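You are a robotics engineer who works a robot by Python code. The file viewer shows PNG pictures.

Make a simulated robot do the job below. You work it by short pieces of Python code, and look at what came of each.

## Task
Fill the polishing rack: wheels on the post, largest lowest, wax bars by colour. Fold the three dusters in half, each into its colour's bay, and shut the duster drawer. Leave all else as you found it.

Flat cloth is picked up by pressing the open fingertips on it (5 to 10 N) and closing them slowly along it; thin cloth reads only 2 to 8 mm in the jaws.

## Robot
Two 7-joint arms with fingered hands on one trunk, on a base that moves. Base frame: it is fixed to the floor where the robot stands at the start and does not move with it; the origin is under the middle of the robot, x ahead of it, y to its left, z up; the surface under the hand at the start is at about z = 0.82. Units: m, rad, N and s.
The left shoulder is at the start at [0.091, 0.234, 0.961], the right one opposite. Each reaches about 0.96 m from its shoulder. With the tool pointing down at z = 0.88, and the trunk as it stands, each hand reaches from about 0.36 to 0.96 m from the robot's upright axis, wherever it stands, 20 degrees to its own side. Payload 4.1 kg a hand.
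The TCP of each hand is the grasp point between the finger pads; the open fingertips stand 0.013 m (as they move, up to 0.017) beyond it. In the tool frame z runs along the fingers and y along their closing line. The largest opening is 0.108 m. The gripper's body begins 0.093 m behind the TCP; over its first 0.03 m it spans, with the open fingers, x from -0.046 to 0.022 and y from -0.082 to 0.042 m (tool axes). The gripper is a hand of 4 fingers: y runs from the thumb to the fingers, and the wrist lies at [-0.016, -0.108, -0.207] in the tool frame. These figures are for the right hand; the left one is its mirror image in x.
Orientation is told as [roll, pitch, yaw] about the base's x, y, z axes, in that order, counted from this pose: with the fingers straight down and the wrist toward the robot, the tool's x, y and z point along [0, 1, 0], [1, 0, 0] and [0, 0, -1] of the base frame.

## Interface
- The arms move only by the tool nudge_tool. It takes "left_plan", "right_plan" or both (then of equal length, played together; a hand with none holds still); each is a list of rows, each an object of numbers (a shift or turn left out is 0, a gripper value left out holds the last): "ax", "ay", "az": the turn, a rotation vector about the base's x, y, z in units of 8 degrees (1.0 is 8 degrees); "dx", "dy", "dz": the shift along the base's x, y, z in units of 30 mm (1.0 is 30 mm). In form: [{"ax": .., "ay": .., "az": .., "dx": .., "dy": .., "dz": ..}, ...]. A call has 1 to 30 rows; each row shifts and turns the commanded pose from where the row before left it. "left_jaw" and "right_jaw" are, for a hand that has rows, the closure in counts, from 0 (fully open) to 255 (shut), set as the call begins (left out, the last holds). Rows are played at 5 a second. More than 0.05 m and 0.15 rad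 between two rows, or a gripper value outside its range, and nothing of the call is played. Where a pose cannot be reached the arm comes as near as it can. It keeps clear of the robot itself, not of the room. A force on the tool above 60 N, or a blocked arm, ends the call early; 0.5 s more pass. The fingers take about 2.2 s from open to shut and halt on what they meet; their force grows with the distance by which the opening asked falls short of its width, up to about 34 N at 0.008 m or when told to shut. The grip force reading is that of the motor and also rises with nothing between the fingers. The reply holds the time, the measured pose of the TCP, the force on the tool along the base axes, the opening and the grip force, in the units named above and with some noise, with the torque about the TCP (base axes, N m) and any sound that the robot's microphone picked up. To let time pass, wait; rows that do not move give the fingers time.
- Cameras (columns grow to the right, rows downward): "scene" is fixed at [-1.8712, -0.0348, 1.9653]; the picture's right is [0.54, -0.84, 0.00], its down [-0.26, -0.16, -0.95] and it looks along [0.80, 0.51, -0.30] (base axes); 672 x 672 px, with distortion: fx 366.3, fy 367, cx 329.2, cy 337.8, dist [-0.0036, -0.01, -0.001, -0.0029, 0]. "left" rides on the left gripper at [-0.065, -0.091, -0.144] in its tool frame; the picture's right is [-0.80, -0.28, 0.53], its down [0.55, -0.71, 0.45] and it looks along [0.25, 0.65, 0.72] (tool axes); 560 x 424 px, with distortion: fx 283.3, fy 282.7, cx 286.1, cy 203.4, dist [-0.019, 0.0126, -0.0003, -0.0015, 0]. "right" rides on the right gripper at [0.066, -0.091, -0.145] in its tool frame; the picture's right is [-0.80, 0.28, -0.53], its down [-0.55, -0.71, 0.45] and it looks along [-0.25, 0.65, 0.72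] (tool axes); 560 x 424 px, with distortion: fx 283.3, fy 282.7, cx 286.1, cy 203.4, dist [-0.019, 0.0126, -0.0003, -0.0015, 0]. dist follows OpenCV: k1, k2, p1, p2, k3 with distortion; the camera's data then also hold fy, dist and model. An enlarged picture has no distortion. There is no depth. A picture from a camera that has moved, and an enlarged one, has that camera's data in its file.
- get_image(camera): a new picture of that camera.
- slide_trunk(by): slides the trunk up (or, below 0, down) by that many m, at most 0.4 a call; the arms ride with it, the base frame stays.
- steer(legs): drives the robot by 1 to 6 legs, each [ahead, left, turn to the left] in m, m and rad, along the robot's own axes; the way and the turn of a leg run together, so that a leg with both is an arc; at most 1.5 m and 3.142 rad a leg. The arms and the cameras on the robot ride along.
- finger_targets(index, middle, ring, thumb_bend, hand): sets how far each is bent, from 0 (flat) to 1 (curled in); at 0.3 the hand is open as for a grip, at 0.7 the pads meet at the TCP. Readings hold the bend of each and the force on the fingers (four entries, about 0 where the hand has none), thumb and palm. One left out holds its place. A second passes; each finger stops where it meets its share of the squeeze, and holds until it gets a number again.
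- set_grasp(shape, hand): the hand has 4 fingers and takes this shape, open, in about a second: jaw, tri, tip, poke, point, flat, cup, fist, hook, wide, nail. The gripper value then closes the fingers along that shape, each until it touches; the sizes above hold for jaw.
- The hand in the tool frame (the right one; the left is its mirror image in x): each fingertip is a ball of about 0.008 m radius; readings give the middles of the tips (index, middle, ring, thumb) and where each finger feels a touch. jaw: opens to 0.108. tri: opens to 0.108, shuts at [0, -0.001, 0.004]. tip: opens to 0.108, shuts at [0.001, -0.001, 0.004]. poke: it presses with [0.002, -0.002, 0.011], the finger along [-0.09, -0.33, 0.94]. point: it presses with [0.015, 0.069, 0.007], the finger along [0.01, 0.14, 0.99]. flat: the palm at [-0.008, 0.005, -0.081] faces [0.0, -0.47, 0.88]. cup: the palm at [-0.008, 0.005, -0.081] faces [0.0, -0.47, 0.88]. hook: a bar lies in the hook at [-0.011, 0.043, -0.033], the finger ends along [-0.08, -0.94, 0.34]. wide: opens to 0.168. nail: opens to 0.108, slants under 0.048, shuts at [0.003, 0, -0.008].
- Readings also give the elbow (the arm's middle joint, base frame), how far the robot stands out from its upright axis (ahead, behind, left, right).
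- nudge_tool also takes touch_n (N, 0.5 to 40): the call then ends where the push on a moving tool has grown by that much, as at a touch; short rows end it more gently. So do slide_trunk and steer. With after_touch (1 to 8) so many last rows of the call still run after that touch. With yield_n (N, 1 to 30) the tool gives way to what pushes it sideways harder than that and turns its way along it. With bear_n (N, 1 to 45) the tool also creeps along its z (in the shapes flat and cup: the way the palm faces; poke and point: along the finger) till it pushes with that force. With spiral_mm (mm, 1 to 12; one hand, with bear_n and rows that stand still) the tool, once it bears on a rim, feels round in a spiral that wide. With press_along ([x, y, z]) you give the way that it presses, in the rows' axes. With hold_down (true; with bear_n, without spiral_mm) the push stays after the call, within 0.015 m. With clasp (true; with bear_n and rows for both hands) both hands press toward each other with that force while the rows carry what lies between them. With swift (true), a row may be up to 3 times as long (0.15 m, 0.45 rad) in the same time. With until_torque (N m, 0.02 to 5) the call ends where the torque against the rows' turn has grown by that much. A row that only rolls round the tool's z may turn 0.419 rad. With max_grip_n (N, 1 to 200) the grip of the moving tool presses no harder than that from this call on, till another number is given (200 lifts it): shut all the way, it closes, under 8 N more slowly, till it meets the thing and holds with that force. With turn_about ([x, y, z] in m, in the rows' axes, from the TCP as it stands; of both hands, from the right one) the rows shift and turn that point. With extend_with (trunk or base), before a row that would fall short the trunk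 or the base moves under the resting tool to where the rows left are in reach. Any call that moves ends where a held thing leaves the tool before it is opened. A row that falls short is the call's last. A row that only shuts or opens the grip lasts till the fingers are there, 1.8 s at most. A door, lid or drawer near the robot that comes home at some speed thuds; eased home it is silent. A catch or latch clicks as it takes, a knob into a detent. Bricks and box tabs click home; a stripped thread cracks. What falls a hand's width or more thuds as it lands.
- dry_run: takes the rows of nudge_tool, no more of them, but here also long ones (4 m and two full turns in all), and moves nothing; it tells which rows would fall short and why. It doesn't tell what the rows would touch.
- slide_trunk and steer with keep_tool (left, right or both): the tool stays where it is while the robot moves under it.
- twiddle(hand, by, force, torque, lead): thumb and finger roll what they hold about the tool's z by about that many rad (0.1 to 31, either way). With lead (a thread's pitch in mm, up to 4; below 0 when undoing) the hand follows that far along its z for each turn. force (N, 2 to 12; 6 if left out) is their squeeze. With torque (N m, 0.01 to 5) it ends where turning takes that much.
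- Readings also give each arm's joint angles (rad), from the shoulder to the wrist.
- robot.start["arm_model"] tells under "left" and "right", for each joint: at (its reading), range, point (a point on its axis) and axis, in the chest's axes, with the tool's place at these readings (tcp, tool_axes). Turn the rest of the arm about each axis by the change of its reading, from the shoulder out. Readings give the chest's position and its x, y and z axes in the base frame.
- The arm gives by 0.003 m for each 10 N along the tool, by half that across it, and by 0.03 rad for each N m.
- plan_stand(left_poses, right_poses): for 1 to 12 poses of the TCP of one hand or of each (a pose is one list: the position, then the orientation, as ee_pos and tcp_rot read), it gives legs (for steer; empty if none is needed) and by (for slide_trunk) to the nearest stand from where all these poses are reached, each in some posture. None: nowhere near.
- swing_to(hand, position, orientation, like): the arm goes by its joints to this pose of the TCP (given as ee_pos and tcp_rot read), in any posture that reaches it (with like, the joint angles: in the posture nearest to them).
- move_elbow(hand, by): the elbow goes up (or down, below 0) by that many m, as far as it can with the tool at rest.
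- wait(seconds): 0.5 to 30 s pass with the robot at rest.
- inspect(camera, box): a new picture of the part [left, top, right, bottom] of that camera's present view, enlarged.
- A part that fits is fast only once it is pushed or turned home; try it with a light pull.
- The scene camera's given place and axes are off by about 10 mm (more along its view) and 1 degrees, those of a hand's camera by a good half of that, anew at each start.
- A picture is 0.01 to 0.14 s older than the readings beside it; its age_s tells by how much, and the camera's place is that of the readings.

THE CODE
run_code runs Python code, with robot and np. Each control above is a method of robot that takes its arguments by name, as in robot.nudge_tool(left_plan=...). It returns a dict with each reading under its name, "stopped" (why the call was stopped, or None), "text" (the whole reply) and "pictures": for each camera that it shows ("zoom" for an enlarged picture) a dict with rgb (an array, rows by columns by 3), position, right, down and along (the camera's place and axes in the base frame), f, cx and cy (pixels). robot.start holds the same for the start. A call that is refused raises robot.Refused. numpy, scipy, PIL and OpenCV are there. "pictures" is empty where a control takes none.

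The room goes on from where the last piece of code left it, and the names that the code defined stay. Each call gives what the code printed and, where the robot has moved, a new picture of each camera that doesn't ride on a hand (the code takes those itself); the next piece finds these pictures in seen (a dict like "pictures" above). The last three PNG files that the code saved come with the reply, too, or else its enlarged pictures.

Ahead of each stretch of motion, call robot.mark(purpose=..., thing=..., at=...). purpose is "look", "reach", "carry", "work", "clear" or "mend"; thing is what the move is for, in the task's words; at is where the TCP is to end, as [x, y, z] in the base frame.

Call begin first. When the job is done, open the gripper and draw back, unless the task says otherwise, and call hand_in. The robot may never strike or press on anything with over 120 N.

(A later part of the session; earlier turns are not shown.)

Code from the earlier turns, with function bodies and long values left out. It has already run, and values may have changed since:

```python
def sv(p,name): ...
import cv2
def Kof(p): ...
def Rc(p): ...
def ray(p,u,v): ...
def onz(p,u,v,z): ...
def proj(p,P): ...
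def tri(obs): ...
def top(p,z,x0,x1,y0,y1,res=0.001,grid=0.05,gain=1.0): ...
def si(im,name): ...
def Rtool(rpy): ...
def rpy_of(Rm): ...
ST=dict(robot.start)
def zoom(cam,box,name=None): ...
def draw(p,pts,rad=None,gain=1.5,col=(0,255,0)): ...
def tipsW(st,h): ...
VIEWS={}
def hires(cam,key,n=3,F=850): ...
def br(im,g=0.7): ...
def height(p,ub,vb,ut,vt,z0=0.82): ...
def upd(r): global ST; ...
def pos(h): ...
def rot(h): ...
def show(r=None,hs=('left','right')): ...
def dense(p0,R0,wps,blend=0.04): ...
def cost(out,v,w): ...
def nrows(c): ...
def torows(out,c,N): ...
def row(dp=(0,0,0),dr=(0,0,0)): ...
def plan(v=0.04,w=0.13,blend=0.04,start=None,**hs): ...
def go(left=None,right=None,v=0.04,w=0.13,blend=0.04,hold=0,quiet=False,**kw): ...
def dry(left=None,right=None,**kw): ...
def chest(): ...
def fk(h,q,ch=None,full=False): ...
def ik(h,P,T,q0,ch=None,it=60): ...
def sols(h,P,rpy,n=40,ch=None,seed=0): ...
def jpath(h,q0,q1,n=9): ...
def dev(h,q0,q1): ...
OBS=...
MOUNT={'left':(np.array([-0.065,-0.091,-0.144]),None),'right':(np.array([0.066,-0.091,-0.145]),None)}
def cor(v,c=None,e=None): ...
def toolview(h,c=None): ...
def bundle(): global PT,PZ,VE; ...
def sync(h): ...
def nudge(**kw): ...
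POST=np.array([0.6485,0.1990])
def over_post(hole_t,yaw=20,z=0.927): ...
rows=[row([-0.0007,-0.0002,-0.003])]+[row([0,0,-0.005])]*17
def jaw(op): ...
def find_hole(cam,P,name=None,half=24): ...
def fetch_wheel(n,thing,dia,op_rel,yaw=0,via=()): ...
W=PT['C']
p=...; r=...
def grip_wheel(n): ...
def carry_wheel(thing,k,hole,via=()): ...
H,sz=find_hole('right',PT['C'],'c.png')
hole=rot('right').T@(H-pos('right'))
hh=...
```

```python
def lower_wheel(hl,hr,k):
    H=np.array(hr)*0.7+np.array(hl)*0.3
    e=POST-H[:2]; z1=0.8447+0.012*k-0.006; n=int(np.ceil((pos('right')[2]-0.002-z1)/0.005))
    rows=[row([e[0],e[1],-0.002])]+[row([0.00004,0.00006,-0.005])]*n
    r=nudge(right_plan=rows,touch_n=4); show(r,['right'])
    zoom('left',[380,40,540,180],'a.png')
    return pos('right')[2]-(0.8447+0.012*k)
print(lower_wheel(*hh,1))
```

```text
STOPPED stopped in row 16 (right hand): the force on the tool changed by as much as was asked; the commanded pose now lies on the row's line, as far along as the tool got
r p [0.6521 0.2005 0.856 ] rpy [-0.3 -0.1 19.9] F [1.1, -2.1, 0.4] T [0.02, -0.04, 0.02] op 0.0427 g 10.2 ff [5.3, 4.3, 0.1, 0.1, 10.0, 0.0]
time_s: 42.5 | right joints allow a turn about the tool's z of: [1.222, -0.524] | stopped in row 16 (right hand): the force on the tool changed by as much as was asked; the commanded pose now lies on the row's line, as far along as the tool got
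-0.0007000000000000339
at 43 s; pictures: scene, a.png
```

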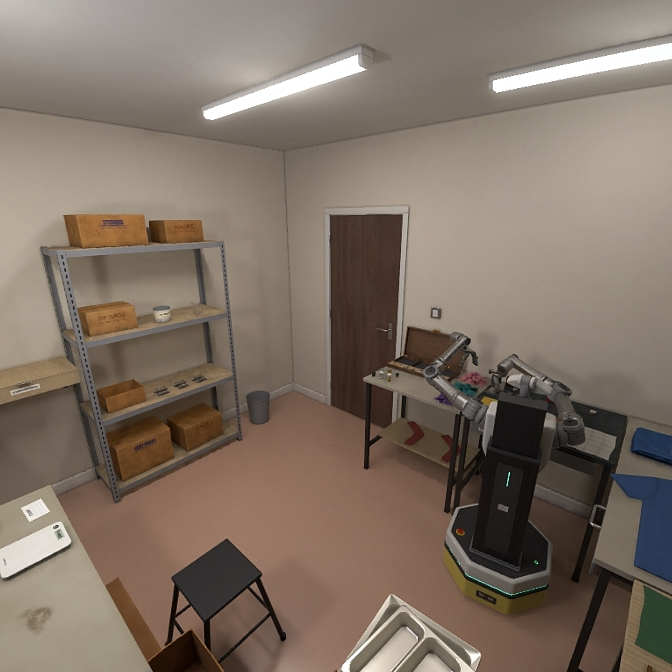

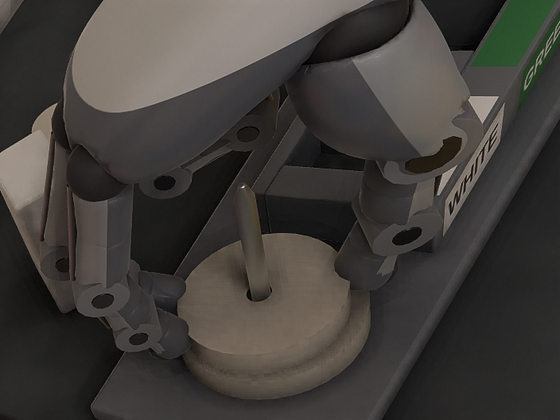

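```python
def lower_wheel(hl,hr,k):
    H=np.array(hr)*0.7+np.array(hl)*0.3
    e=POST-H[:2]; z1=0.8447+0.012*k-0.007; n=int(np.ceil((pos('right')[2]-0.002-z1)/0.005))
    rows=[row([e[0],e[1],-0.002])]+[row([0,0,-0.005])]*n
    r=nudge(right_plan=rows,touch_n=4); show(r,['right'])
    zoom('left',[380,40,540,180],'a.png')
    return pos('right')[2]-(0.8447+0.012*k)
W=PT['D']
r=dry(right=[[*POST,0.945],([W[0],W[1],0.94],[0,0,-35]),[W[0],W[1],0.834],[W[0],W[1],0.94],([*POST,0.93],[0,0,20])])
if 'every row' in r['text']:
    r=fetch_wheel('D','third wheel',0.046,0.064,yaw=-35); print(ST['right_joint angles'])
    print(find_hole('right',PT['D'],'a.png'))
    v=hires('right','R6'); si(br(v['rgb']),'b.png')
```

```text
28 every row is in reach
right fingertips at the last pose, as now bent (base frame): [[0.669, 0.218, 0.927], [0.676, 0.199, 0.927], [0.653, 0.172, 1.002], [0.617, 0.185, 0.928]]
r p [0.6515 0.2013 0.857 ] rpy [-0.3 -0.2 19.8] F [-0.4, -0.3, -0.2] T [0.02, -0.01, 0.02] op 0.0663 g 0.1 ff [0.1, 0.0, 0.1, 0.1, 0.0, 0.0]
r p [ 0.5917 -0.2204  0.834 ] rpy [ -0.1   0.1 -35.1] F [-0.7, 0.9, -0.2] T [0.02, -0.01, 0.0] op 0.0666 g 0.0 ff [0.0, 0.0, 0.0, 0.0, 0.0, 0.1]
time_s: 48.0 | right joints allow a turn about the tool's z of: [5.061, -1.222]
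[1.588, 1.138, -1.236, 1.923, -1.944, 1.714, -1.461]
(array([ 0.5914, -0.2185,  0.8332]), array([0.0063, 0.008 ]))
at 48 s; pictures: scene, a.png, b.png
```

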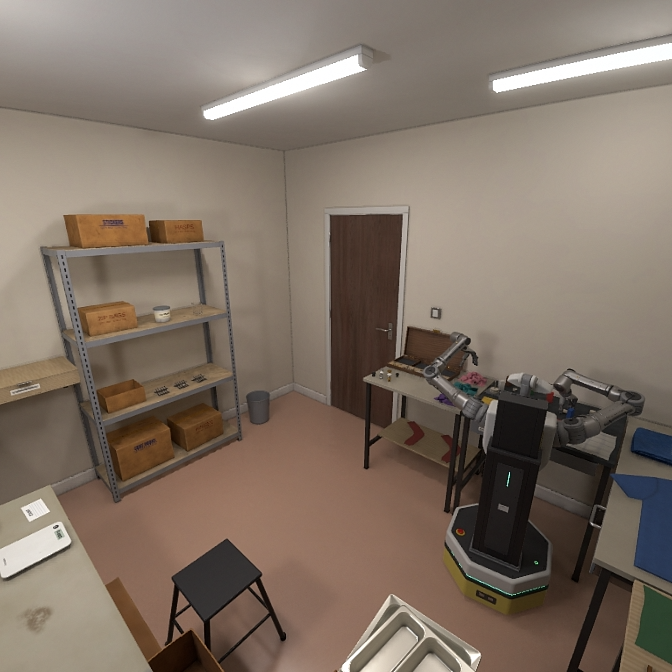

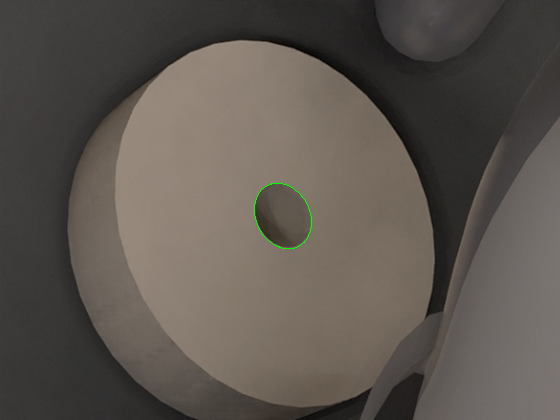

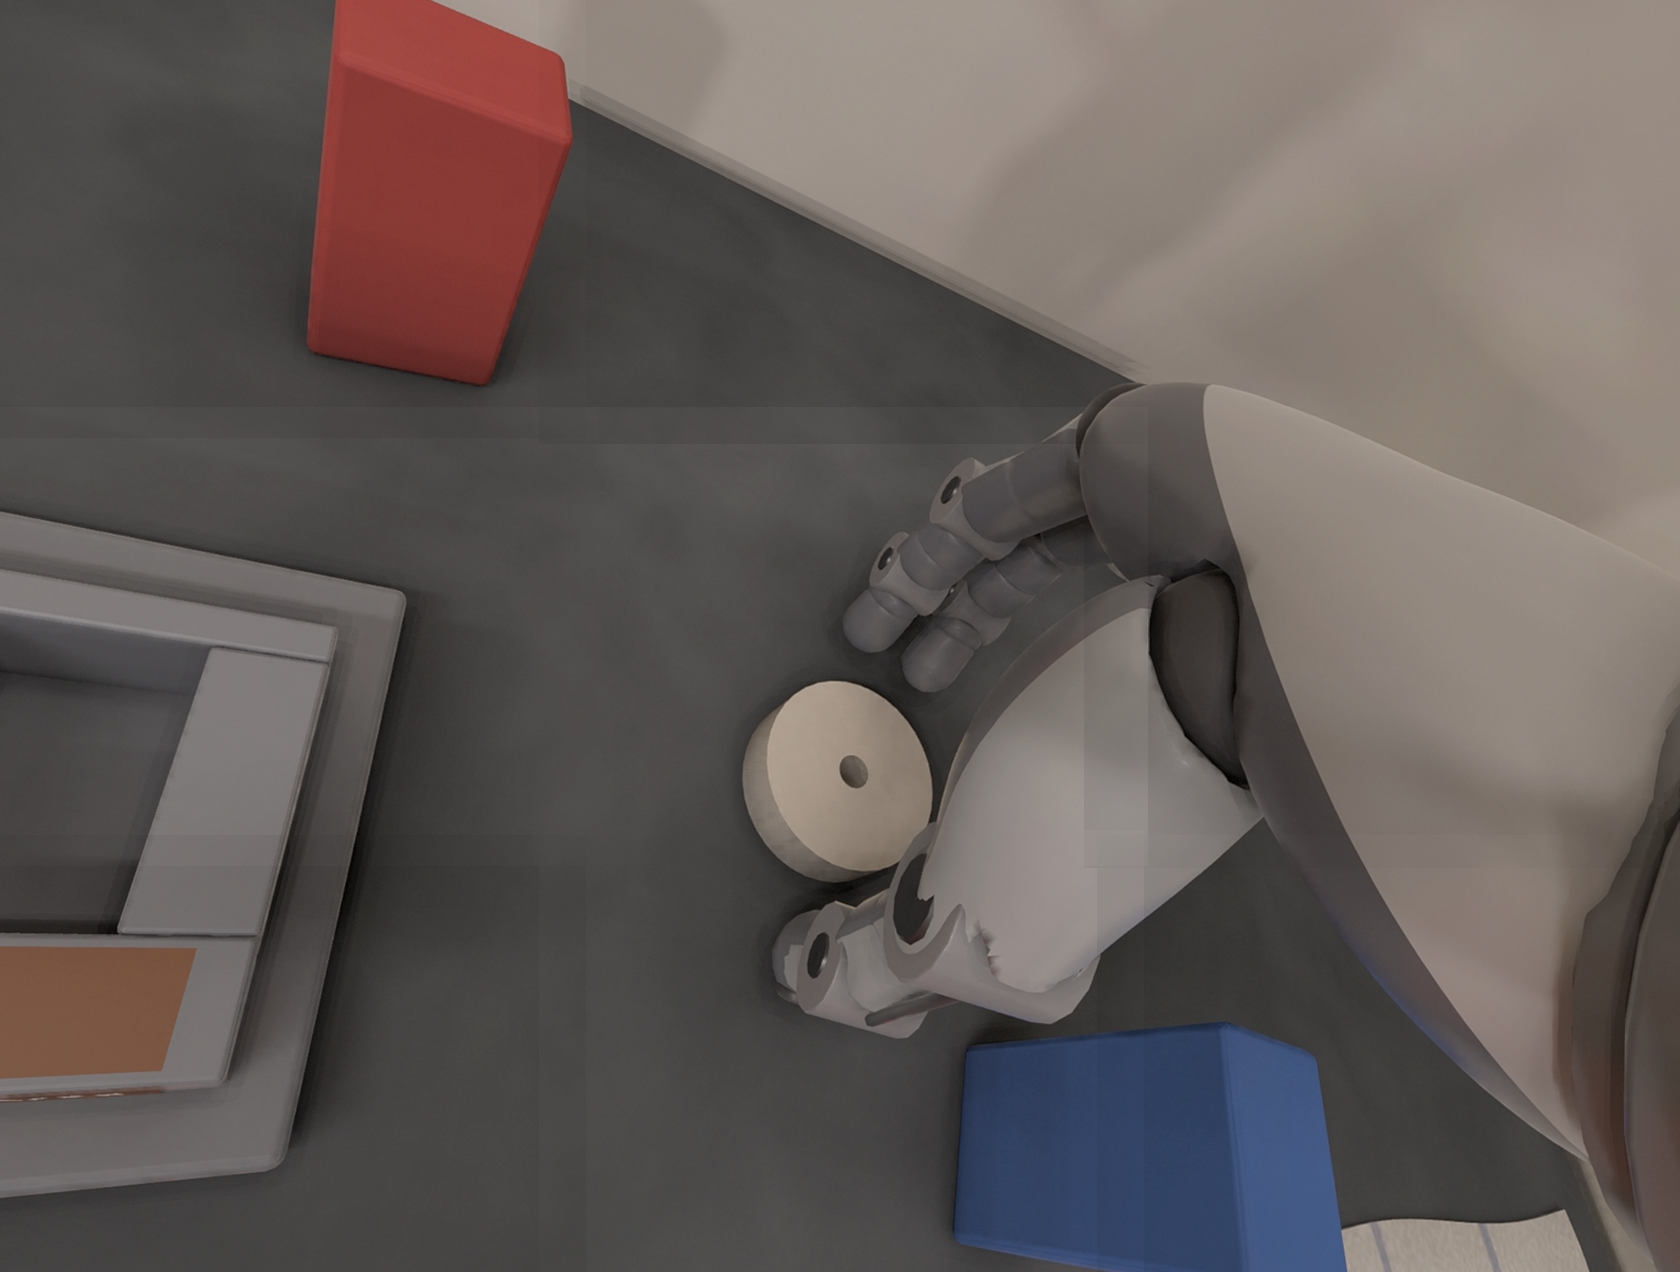

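```python
OBS['D']['R6']=(853,771); OBS['r1']['R6']=(310,351); OBS['r2']['R6']=(489,384)
PT['D']=np.array([0.5914,-0.2186,0.8332])
def grip_wheel(n):
    W=PT[n]; e=np.r_[W[:2],0.8335]-pos('right')
    if np.abs(e).max()>0.001: r=nudge(right_plan=[row(e)])
    r=nudge(right_plan=[row()],right_jaw=255,max_grip_n=10); show(None,['right'])
grip_wheel('D')
H,sz=find_hole('right',PT['D'],'c.png'); hole=rot('right').T@(H-pos('right')); print(H,sz,hole)
if ST['right_grasp_force']>5 and 0.03<ST['right_opening']<0.048: hh=carry_wheel('third wheel',2,hole)
```

```text
r p [ 0.5908 -0.2181  0.8344] rpy [ -0.    0.1 -35.1] F [-0.8, 0.0, -0.7] T [0.02, -0.02, 0.0] op 0.0359 g 10.2 ff [4.4, 5.1, 0.0, 0.0, 9.3, 0.0]
[ 0.5895 -0.2179  0.8332] [0.0063 0.008 ] [-0.0005 -0.0012  0.0012]
r p [0.6497 0.2001 0.9279] rpy [ 0.  -0.2 19.9] F [-0.9, -0.5, -0.1] T [-0.02, -0.01, 0.01] op 0.036 g 10.2 ff [4.5, 5.2, 0.0, 0.0, 9.2, 0.0]
time_s: 54.2 | right joints allow a turn about the tool's z of: [1.047, -0.524]
[1.868, 0.304, -1.136, 1.068, -1.859, 1.368, -2.306]
left sees (array([0.6491, 0.1993, 0.9267]), array([0.0054, 0.0093])) pred [0.6488 0.1992 0.9267]
right sees (array([0.6487, 0.1992, 0.9267]), array([0.0062, 0.0079]))
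at 54 s; pictures: scene, c.png, a.png, b.png
```

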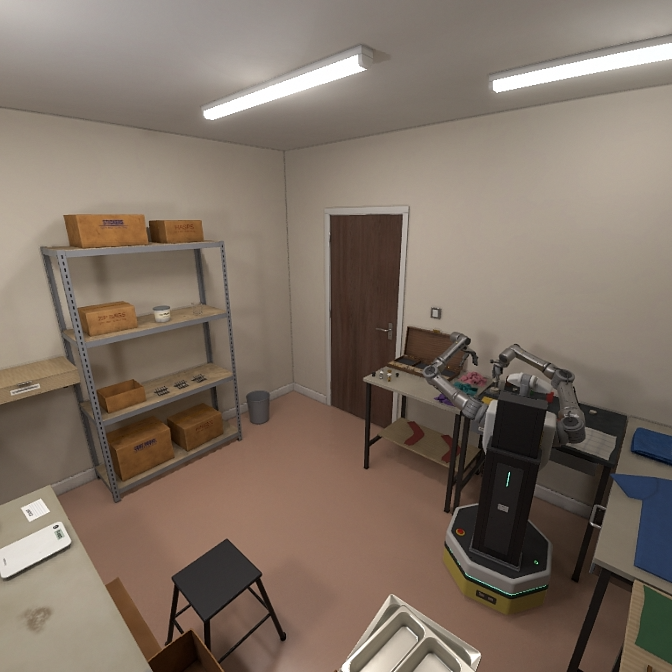

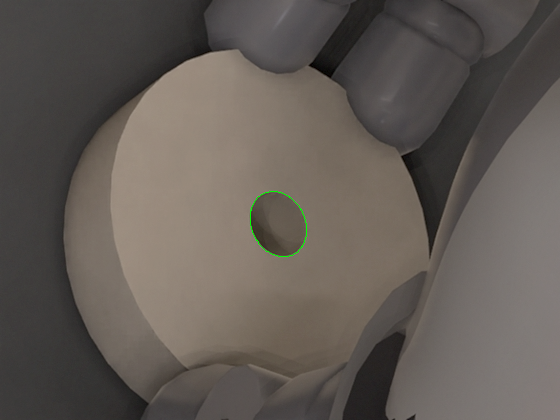

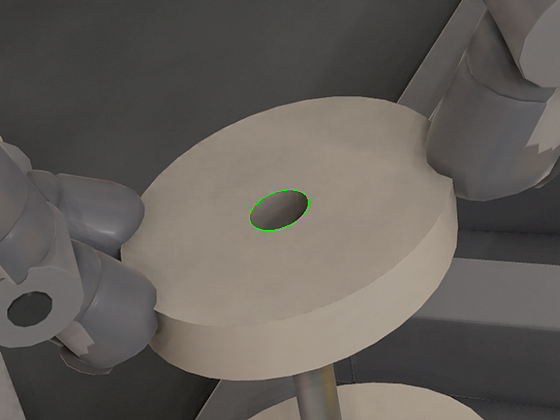

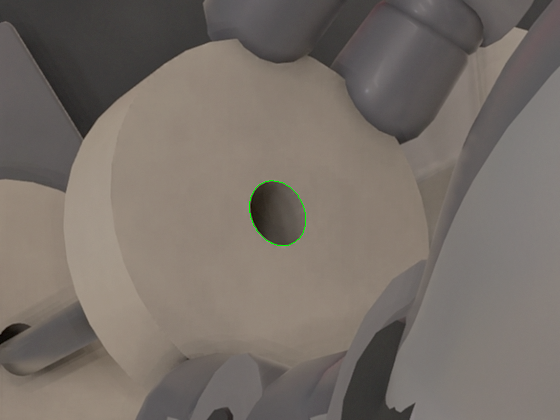

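```python
dz=lower_wheel(*hh,2); print(dz)
W=PT['B']
if abs(dz)<0.003:
    r=dry(right=[[*POST,0.945],([W[0],W[1],0.94],[0,0,-10]),[W[0],W[1],0.834],[W[0],W[1],0.94],([*POST,0.93],[0,0,20])])
    if 'every row' in r['text']:
        r=fetch_wheel('B','fourth wheel',0.038,0.056,yaw=-10); print(ST['right_joint angles'])
        H,sz=find_hole('right',PT['B'],'b.png'); print(H,sz)
        zoom('left',[380,60,540,180],'c.png')
```

```text
STOPPED stopped in row 14 (right hand): the force on the tool changed by as much as was asked; the commanded pose now lies on the row's line, as far along as the tool got
r p [0.6508 0.2005 0.8704] rpy [-0.1 -0.2 19.9] F [-1.0, -0.6, 0.6] T [0.01, 0.05, -0.01] op 0.035 g 10.2 ff [3.8, 4.6, 0.1, 0.0, 9.7, 0.1]
time_s: 57.5 | right joints allow a turn about the tool's z of: [1.222, -0.524] | stopped in row 14 (right hand): the force on the tool changed by as much as was asked; the commanded pose now lies on the row's line, as far along as the tool got
0.0016999999999999238
36 every row is in reach
right fingertips at the last pose, as now bent (base frame): [[0.666, 0.216, 0.925], [0.674, 0.199, 0.925], [0.654, 0.172, 1.0], [0.621, 0.187, 0.926]]
r p [0.6507 0.2004 0.8688] rpy [-0.1 -0.3 19.9] F [0.1, -0.4, 0.8] T [0.02, 0.01, -0.04] op 0.0585 g 0.2 ff [0.1, 0.0, 0.0, 0.0, 0.0, 0.0]
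r p [ 0.6747 -0.3704  0.8369] rpy [ 0.2 -0.  -9.8] F [-0.9, 0.0, -0.3] T [-0.01, 0.03, 0.02] op 0.0583 g 0.1 ff [0.0, 0.0, 0.0, 0.0, 0.1, 0.1]
time_s: 64.3 | right joints allow a turn about the tool's z of: [2.618, -0.349]
[1.342, 1.398, -1.103, 1.602, -1.82, 1.196, -2.396]
[ 0.6747 -0.37    0.8332] [0.0063 0.0079]
at 64 s; pictures: scene, a.png, b.png, c.png
```

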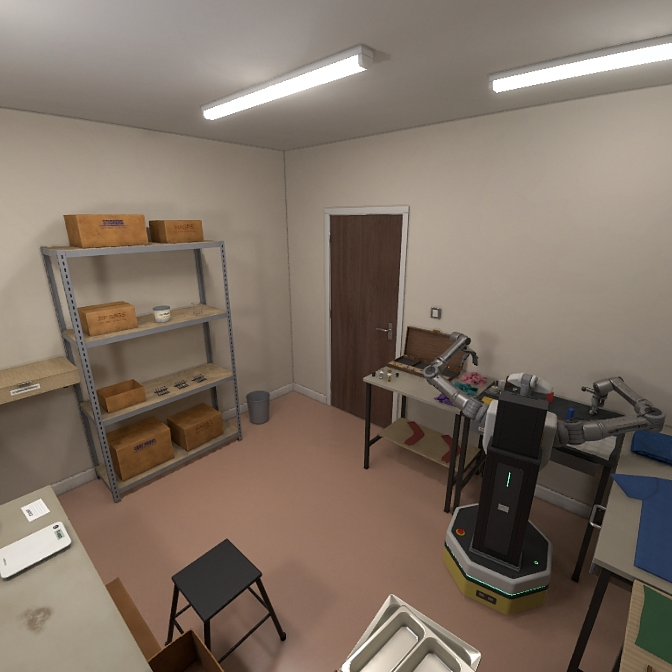

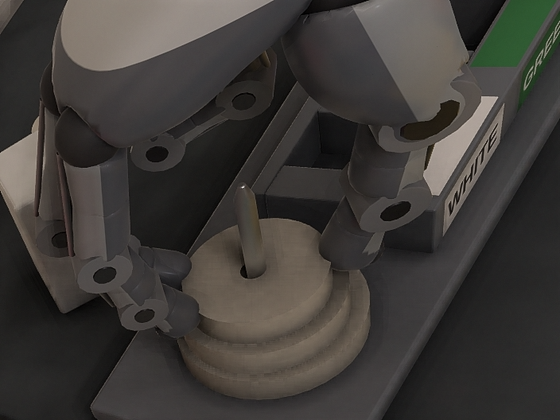

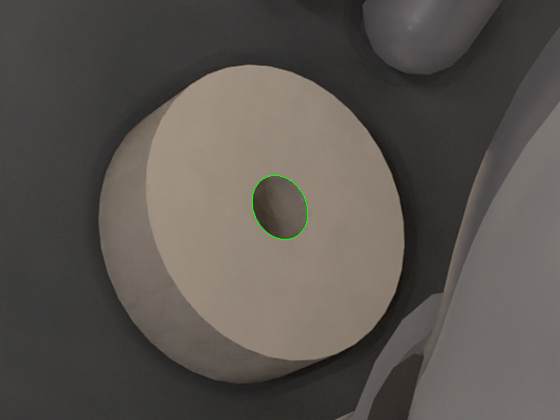

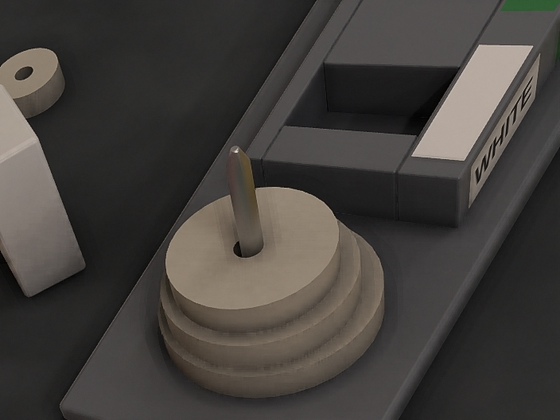

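```python
grip_wheel('B')
H,sz=find_hole('right',PT['B'],'c.png'); hole=rot('right').T@(H-pos('right')); print(H,sz,hole)
if ST['right_grasp_force']>5 and 0.02<ST['right_opening']<0.04: hh=carry_wheel('fourth wheel',3,hole)
```

```text
r p [ 0.6734 -0.37    0.8328] rpy [ 0.1  0.1 -9.8] F [-0.4, 0.7, 0.2] T [0.0, 0.01, -0.01] op 0.0267 g 10.4 ff [4.6, 4.5, 0.1, 0.0, 9.0, 0.1]
[ 0.671  -0.3682  0.8332] [0.0061 0.0079] [ 0.0014 -0.0027 -0.0004]
r p [0.6525 0.2    0.9276] rpy [ 0.2  0.2 19.7] F [-0.3, -0.9, 0.0] T [0.03, 0.0, -0.02] op 0.0257 g 9.8 ff [4.8, 4.9, 0.0, 0.0, 9.2, 0.0]
time_s: 71.9 | right joints allow a turn about the tool's z of: [1.047, -0.524]
[1.869, 0.3, -1.138, 1.051, -1.848, 1.367, -2.314]
left sees (array([0.6467, 0.2015, 0.928 ]), array([0.0053, 0.0093])) pred [0.6495 0.2004 0.928 ]
right sees (array([0.649 , 0.2004, 0.928 ]), array([0.0062, 0.0079]))
at 72 s; pictures: scene, c.png, a.png, b.png
```

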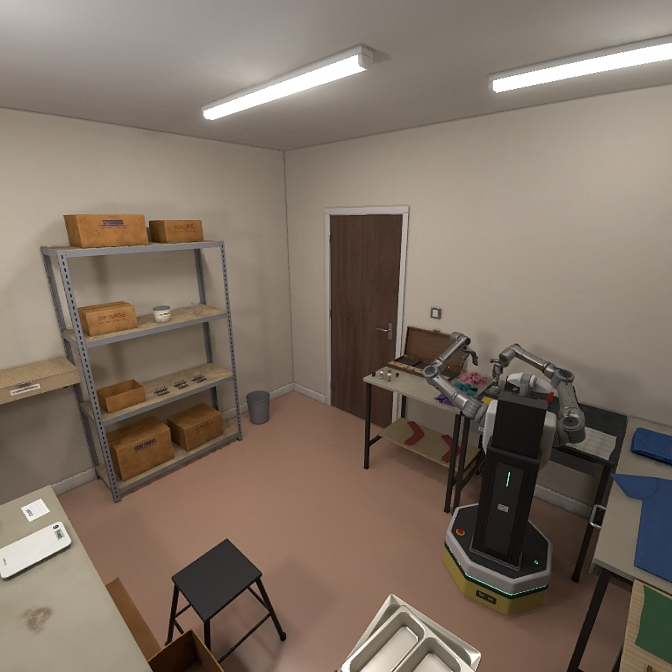

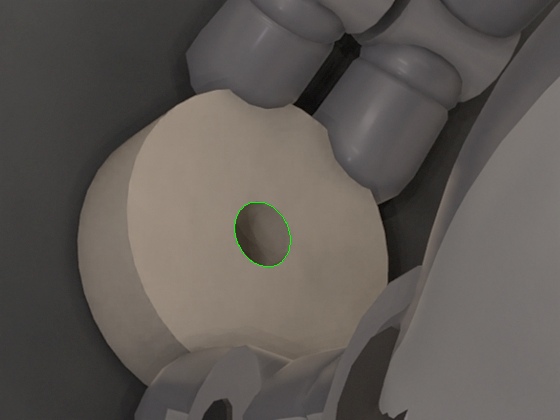

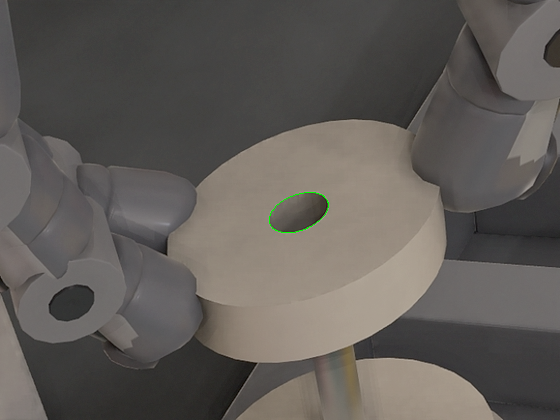

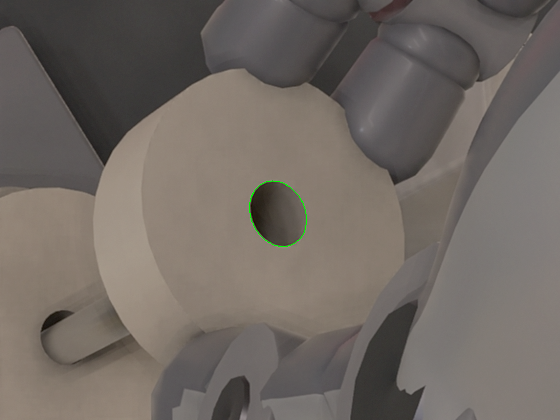

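```python
ax=[np.r_[POST,z] for z in (0.869,0.88,0.89,0.9095,0.928)]
p=zoom('left',[400,40,540,145]); p['cam']='left'; si(draw(cor(p),ax+[PT['wbl'],PT['wfl'],PT['wbr'],PT['w2']]),'a.png'); print(p['position'],p['along'],VIEWS['L5']['position'],VIEWS['L5']['along'])
p=zoom('right',[210,200,350,305]); p['cam']='right'; si(draw(cor(p),ax),'b.png')
print(ST['right_raw'],ST['right_ee_pos'],ST['left_raw'],ST['left_ee_pos'],ST['chest position'],ST['chest axes'],ST['robot x, y, heading'])
```

```text
[0.5637 0.3998 1.1223] [ 0.6567 -0.2339 -0.717 ] [0.5653 0.3992 1.1226] [ 0.6567 -0.2329 -0.7173]
[0.6517, 0.2004, 0.928] [0.6525, 0.2, 0.9276] [0.6772, 0.3907, 0.9806] [0.6755, 0.3898, 0.9784] [0.004, 0.0022, 0.9449] [[1.0, 0.0, -0.0047], [0.0, 1.0, -0.0022], [0.0047, 0.0022, 1.0]] [0.0019, -0.0051, 0.003]
at 72 s; pictures: a.png, b.png
```

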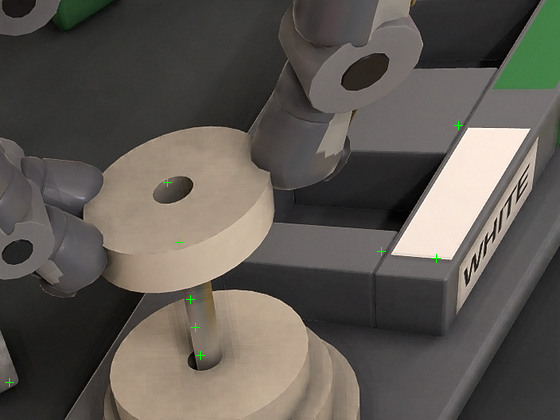

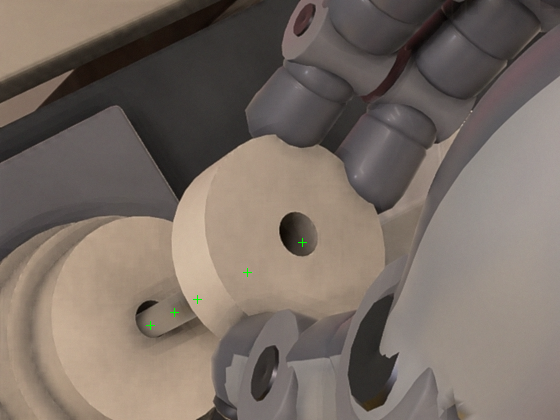

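```python
def sync(h):
    v=robot.get_image(camera=h)['pictures'][h]
    U,_,Vt=np.linalg.svd(Rc(v).T@MOUNT[h][1]); T=U@Vt
    P=np.array(v['position'])-T@MOUNT[h][0]
    ST[h+'_raw']=ST[h+'_ee_pos']; ST[h+'_ee_pos']=((P+np.array(ST[h+'_raw']))/2).round(4).tolist(); ST[h+'_tcp_rot']=((rpy_of(T)+np.array(ST[h+'_tcp_rot']))/2).round(4).tolist()
dz=lower_wheel(hh[1],hh[1],3); print(dz)
l0=cor(VIEWS['L0'],e=VE['L0']);l1=cor(VIEWS['L1'],e=VE['L1'])
print('brown top L0',[onz(l0,*uv,0.8915) for uv in [(738,342),(742,307),(803,276),(800,315)]])
print('brown top L1',[onz(l1,*uv,0.8915) for uv in [(931,261),(978,208),(1003,213),(957,271)]])
print('brown bot',onz(l0,828,433,0.8215),onz(l0,884,408,0.8215),onz(l1,1014,365,0.8215),onz(l1,1059,317,0.8215))
print('green top L0',[onz(l0,*uv,0.8915) for uv in [(1160,180),(1094,192),(1128,117),(1191,103)]])
print('back edge',PT['tbl'],onz(l1,1195,14,0.8212))
```

```text
STOPPED stopped in row 12 (right hand): the force on the tool changed by as much as was asked; the commanded pose now lies on the row's line, as far along as the tool got
r p [0.6516 0.198  0.8808] rpy [ 0.2  0.2 19.8] F [0.8, 0.8, 3.2] T [0.02, -0.09, -0.04] op 0.0224 g 10.0 ff [9.5, 4.7, 0.0, 0.0, 10.7, 0.1]
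time_s: 74.9 | right joints allow a turn about the tool's z of: [1.222, -0.524] | stopped in row 12 (right hand): the force on the tool changed by as much as was asked; the commanded pose now lies on the row's line, as far along as the tool got
9.999999999998899e-05
brown top L0 [array([0.8276, 0.1484, 0.8915]), array([0.8494, 0.1405, 0.8915]), array([0.8351, 0.1092, 0.8915]), array([0.8118, 0.1181, 0.8915])]
brown top L1 [array([0.8486, 0.1427, 0.8915]), array([0.836 , 0.1111, 0.8915]), array([0.8187, 0.1171, 0.8915]), array([0.8287, 0.151 , 0.8915])]
brown bot [0.8294 0.1479 0.8215] [0.8179 0.1172 0.8215] [0.8318 0.1487 0.8215] [0.818  0.1174 0.8215]
green top L0 [array([ 0.7342, -0.0074,  0.8915]), array([0.7513, 0.008 , 0.8915]), array([ 0.7736, -0.0177,  0.8915]), array([ 0.7568, -0.0322,  0.8915])]
back edge [0.8833 0.2147 0.8219] [ 0.8234 -0.1092  0.8212]
at 75 s; pictures: scene, a.png
```

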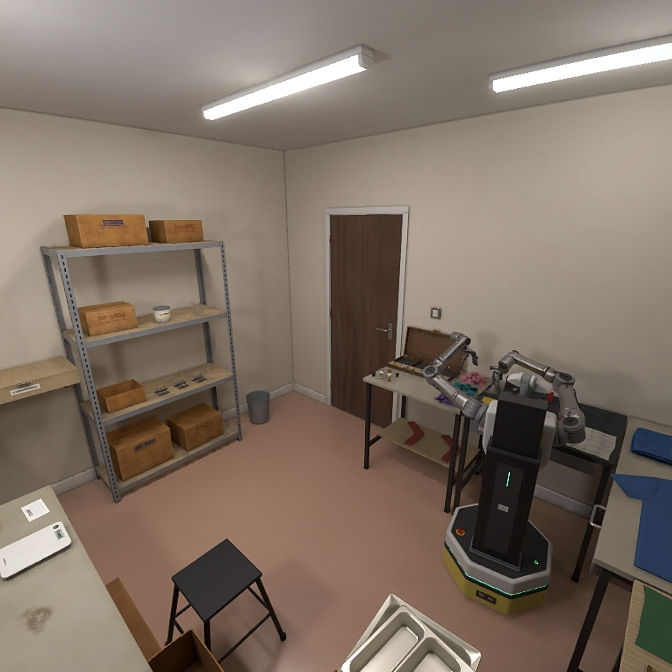

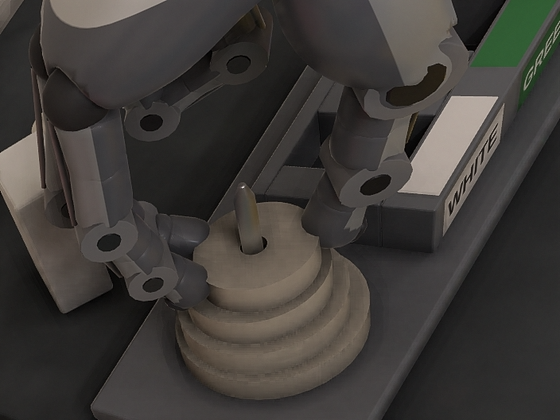

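```python
W=PT['E']
r=dry(right=[[*POST,0.935],([W[0],W[1],0.935],[0,0,-18]),[W[0],W[1],0.834],[W[0],W[1],0.94],([*POST,0.93],[0,0,20])])
if 'every row' in r['text']:
    r=fetch_wheel('E','smallest wheel',0.029,0.046,yaw=-18); print(ST['right_joint angles'])
    H,sz=find_hole('right',PT['E'],'b.png'); print(H,sz)
    v=hires('right','R7'); si(br(v['rgb']),'c.png')
```

```text
16 every row is in reach
right fingertips at the last pose, as now bent (base frame): [[0.662, 0.214, 0.925], [0.667, 0.195, 0.926], [0.654, 0.172, 1.001], [0.626, 0.188, 0.927]]
r p [0.6511 0.1969 0.88  ] rpy [ 0.1  0.3 19.8] F [-0.4, -1.8, 0.7] T [0.0, 0.03, 0.0] op 0.0488 g 0.0 ff [0.0, 0.0, 0.1, 0.0, 0.0, 0.0]
r p [0.772  0.0828 0.8368] rpy [ -0.1  -0.3 -17.9] F [-0.7, 0.2, -1.1] T [0.01, 0.01, 0.01] op 0.0489 g 0.0 ff [0.0, 0.0, 0.0, 0.1, 0.0, 0.0]
time_s: 79.1 | right joints allow a turn about the tool's z of: [0.524, -0.873]
[1.792, 0.288, -1.332, 0.796, -1.981, 1.415, -1.934]
[0.7716 0.0815 0.8332] [0.0062 0.008 ]
at 79 s; pictures: scene, b.png, c.png
```

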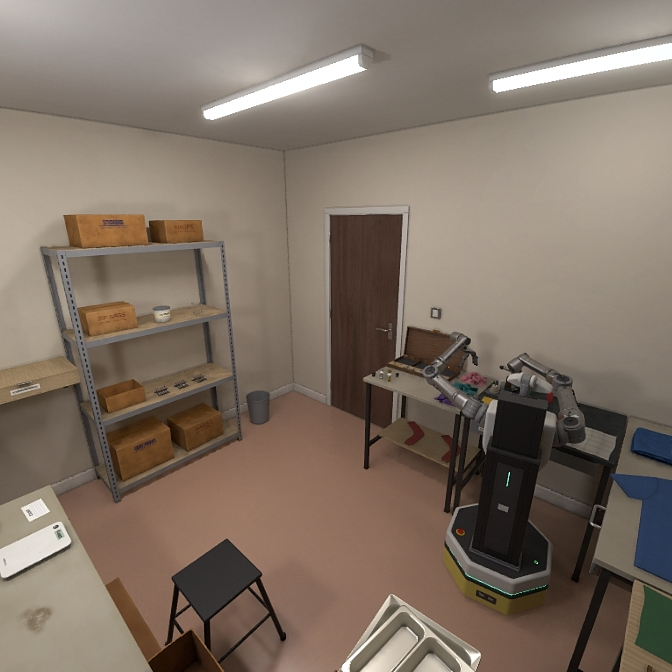

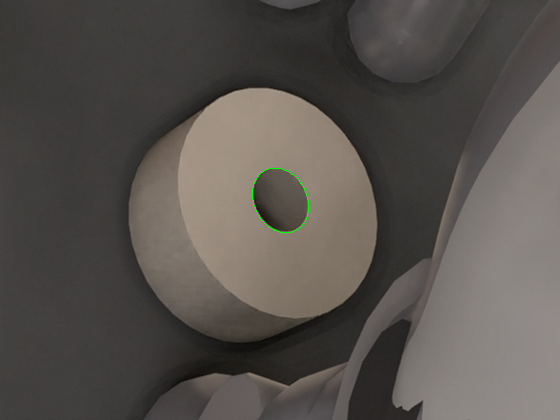

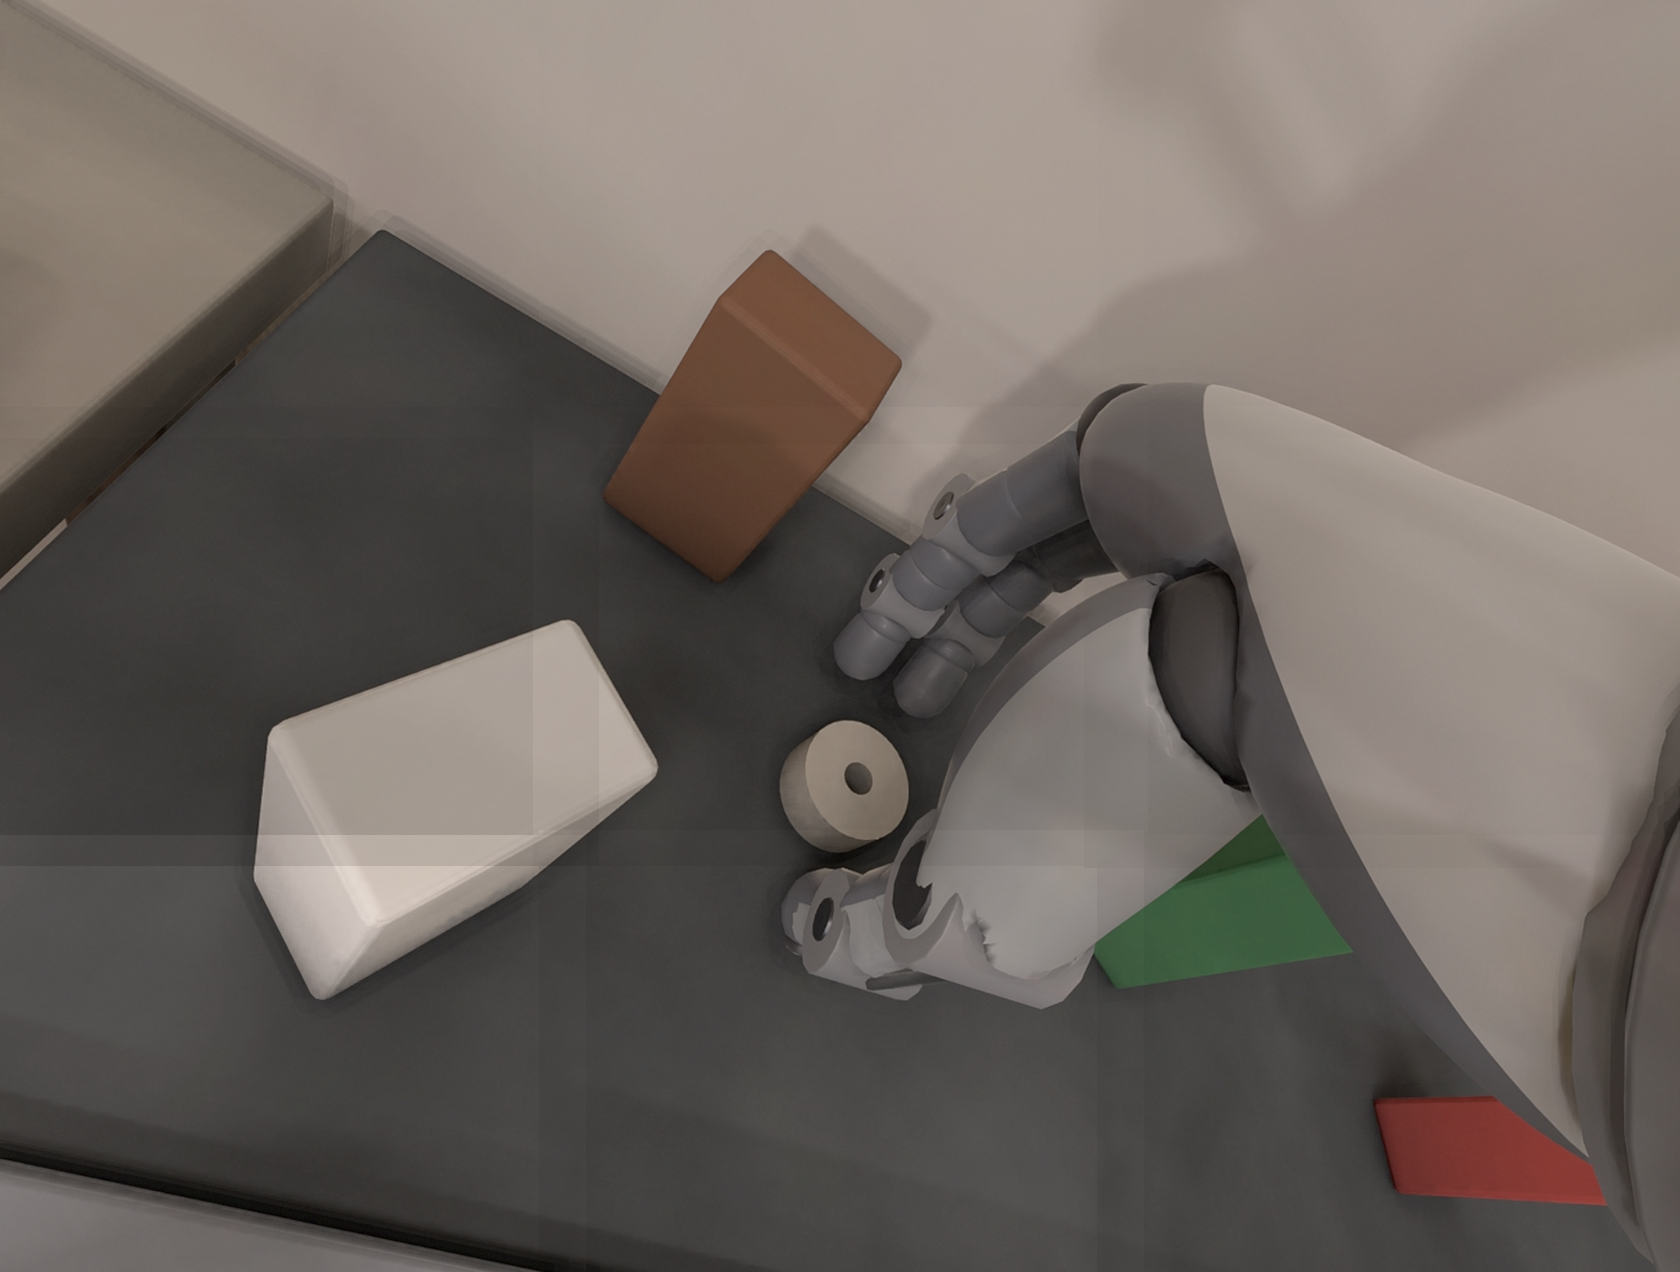

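```python
OBS['E']['R7']=(858,778); OBS['tbl']['R7']=(383,230); OBS['w2']['R7']=(320,999); OBS['w1']['R7']=(254,878)
PT['E']=np.array([0.7713,0.0816,0.8332])
grip_wheel('E')
H,sz=find_hole('right',PT['E']+[-0.002,0.001,0],'c.png'); hole=rot('right').T@(H-pos('right')); print(H,sz,hole,ST['right_fingertips'])
if ST['right_grasp_force']>5 and 0.012<ST['right_opening']<0.03: hh=carry_wheel('smallest wheel',4,hole)
```

```text
r p [0.7705 0.0813 0.8331] rpy [ -0.1  -0.2 -17.9] F [-0.2, -0.4, 2.9] T [0.05, 0.02, 0.03] op 0.0191 g 5.3 ff [1.0, 0.6, 0.1, 0.0, 2.5, 0.0]
[0.7671 0.0801 0.8332] [0.0096 0.012 ] [-0.0021 -0.0028 -0.0001] [[0.0098, 0.0172, 0.0047], [-0.0089, 0.0159, 0.0046], [-0.0271, -0.008, -0.0603], [-0.0015, -0.0227, 0.004]]
r p [0.6494 0.2023 0.9269] rpy [ 0.1  0.1 19.9] F [0.0, 0.0, 0.3] T [0.01, -0.04, -0.01] op 0.0181 g 10.2 ff [5.0, 3.5, 0.0, 0.0, 9.3, 0.0]
time_s: 84.1 | right joints allow a turn about the tool's z of: [1.047, -0.524]
[1.874, 0.302, -1.152, 1.063, -1.841, 1.358, -2.299]
left sees (array([0.6457, 0.2028, 0.927 ]), array([0.0053, 0.0093])) pred [0.6475 0.1993 0.927 ]
right sees (array([0.6477, 0.2023, 0.927 ]), array([0.006 , 0.0078]))
at 84 s; pictures: scene, c.png, a.png, b.png
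```

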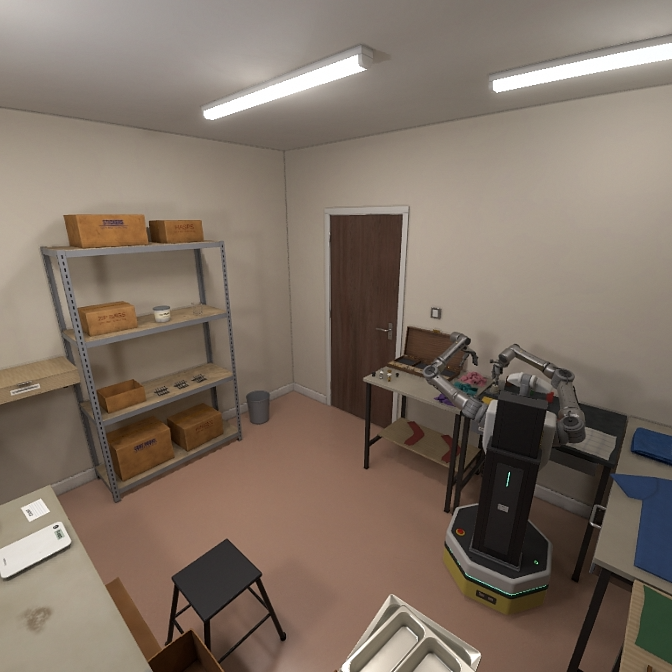

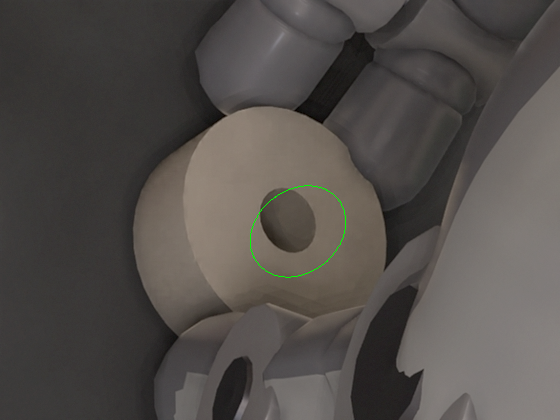

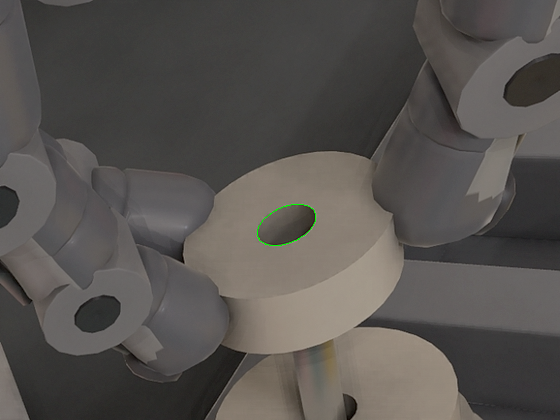

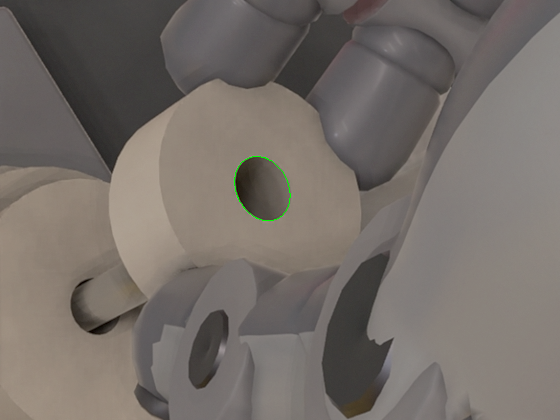

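```python
dz=lower_wheel(hh[1],hh[1],4); print(dz)
```

```text
STOPPED stopped in row 9 (right hand): the force on the tool changed by as much as was asked; the commanded pose now lies on the row's line, as far along as the tool got
r p [0.6511 0.1986 0.8907] rpy [ 0.2  0.1 19.9] F [-3.7, -0.7, 1.6] T [0.0, 0.02, 0.02] op 0.0165 g 9.8 ff [4.4, 4.8, 0.0, 0.0, 9.4, 0.0]
time_s: 86.6 | right joints allow a turn about the tool's z of: [1.222, -0.524] | stopped in row 9 (right hand): the force on the tool changed by as much as was asked; the commanded pose now lies on the row's line, as far along as the tool got
-0.0020000000000000018
at 87 s; pictures: scene, a.png
```

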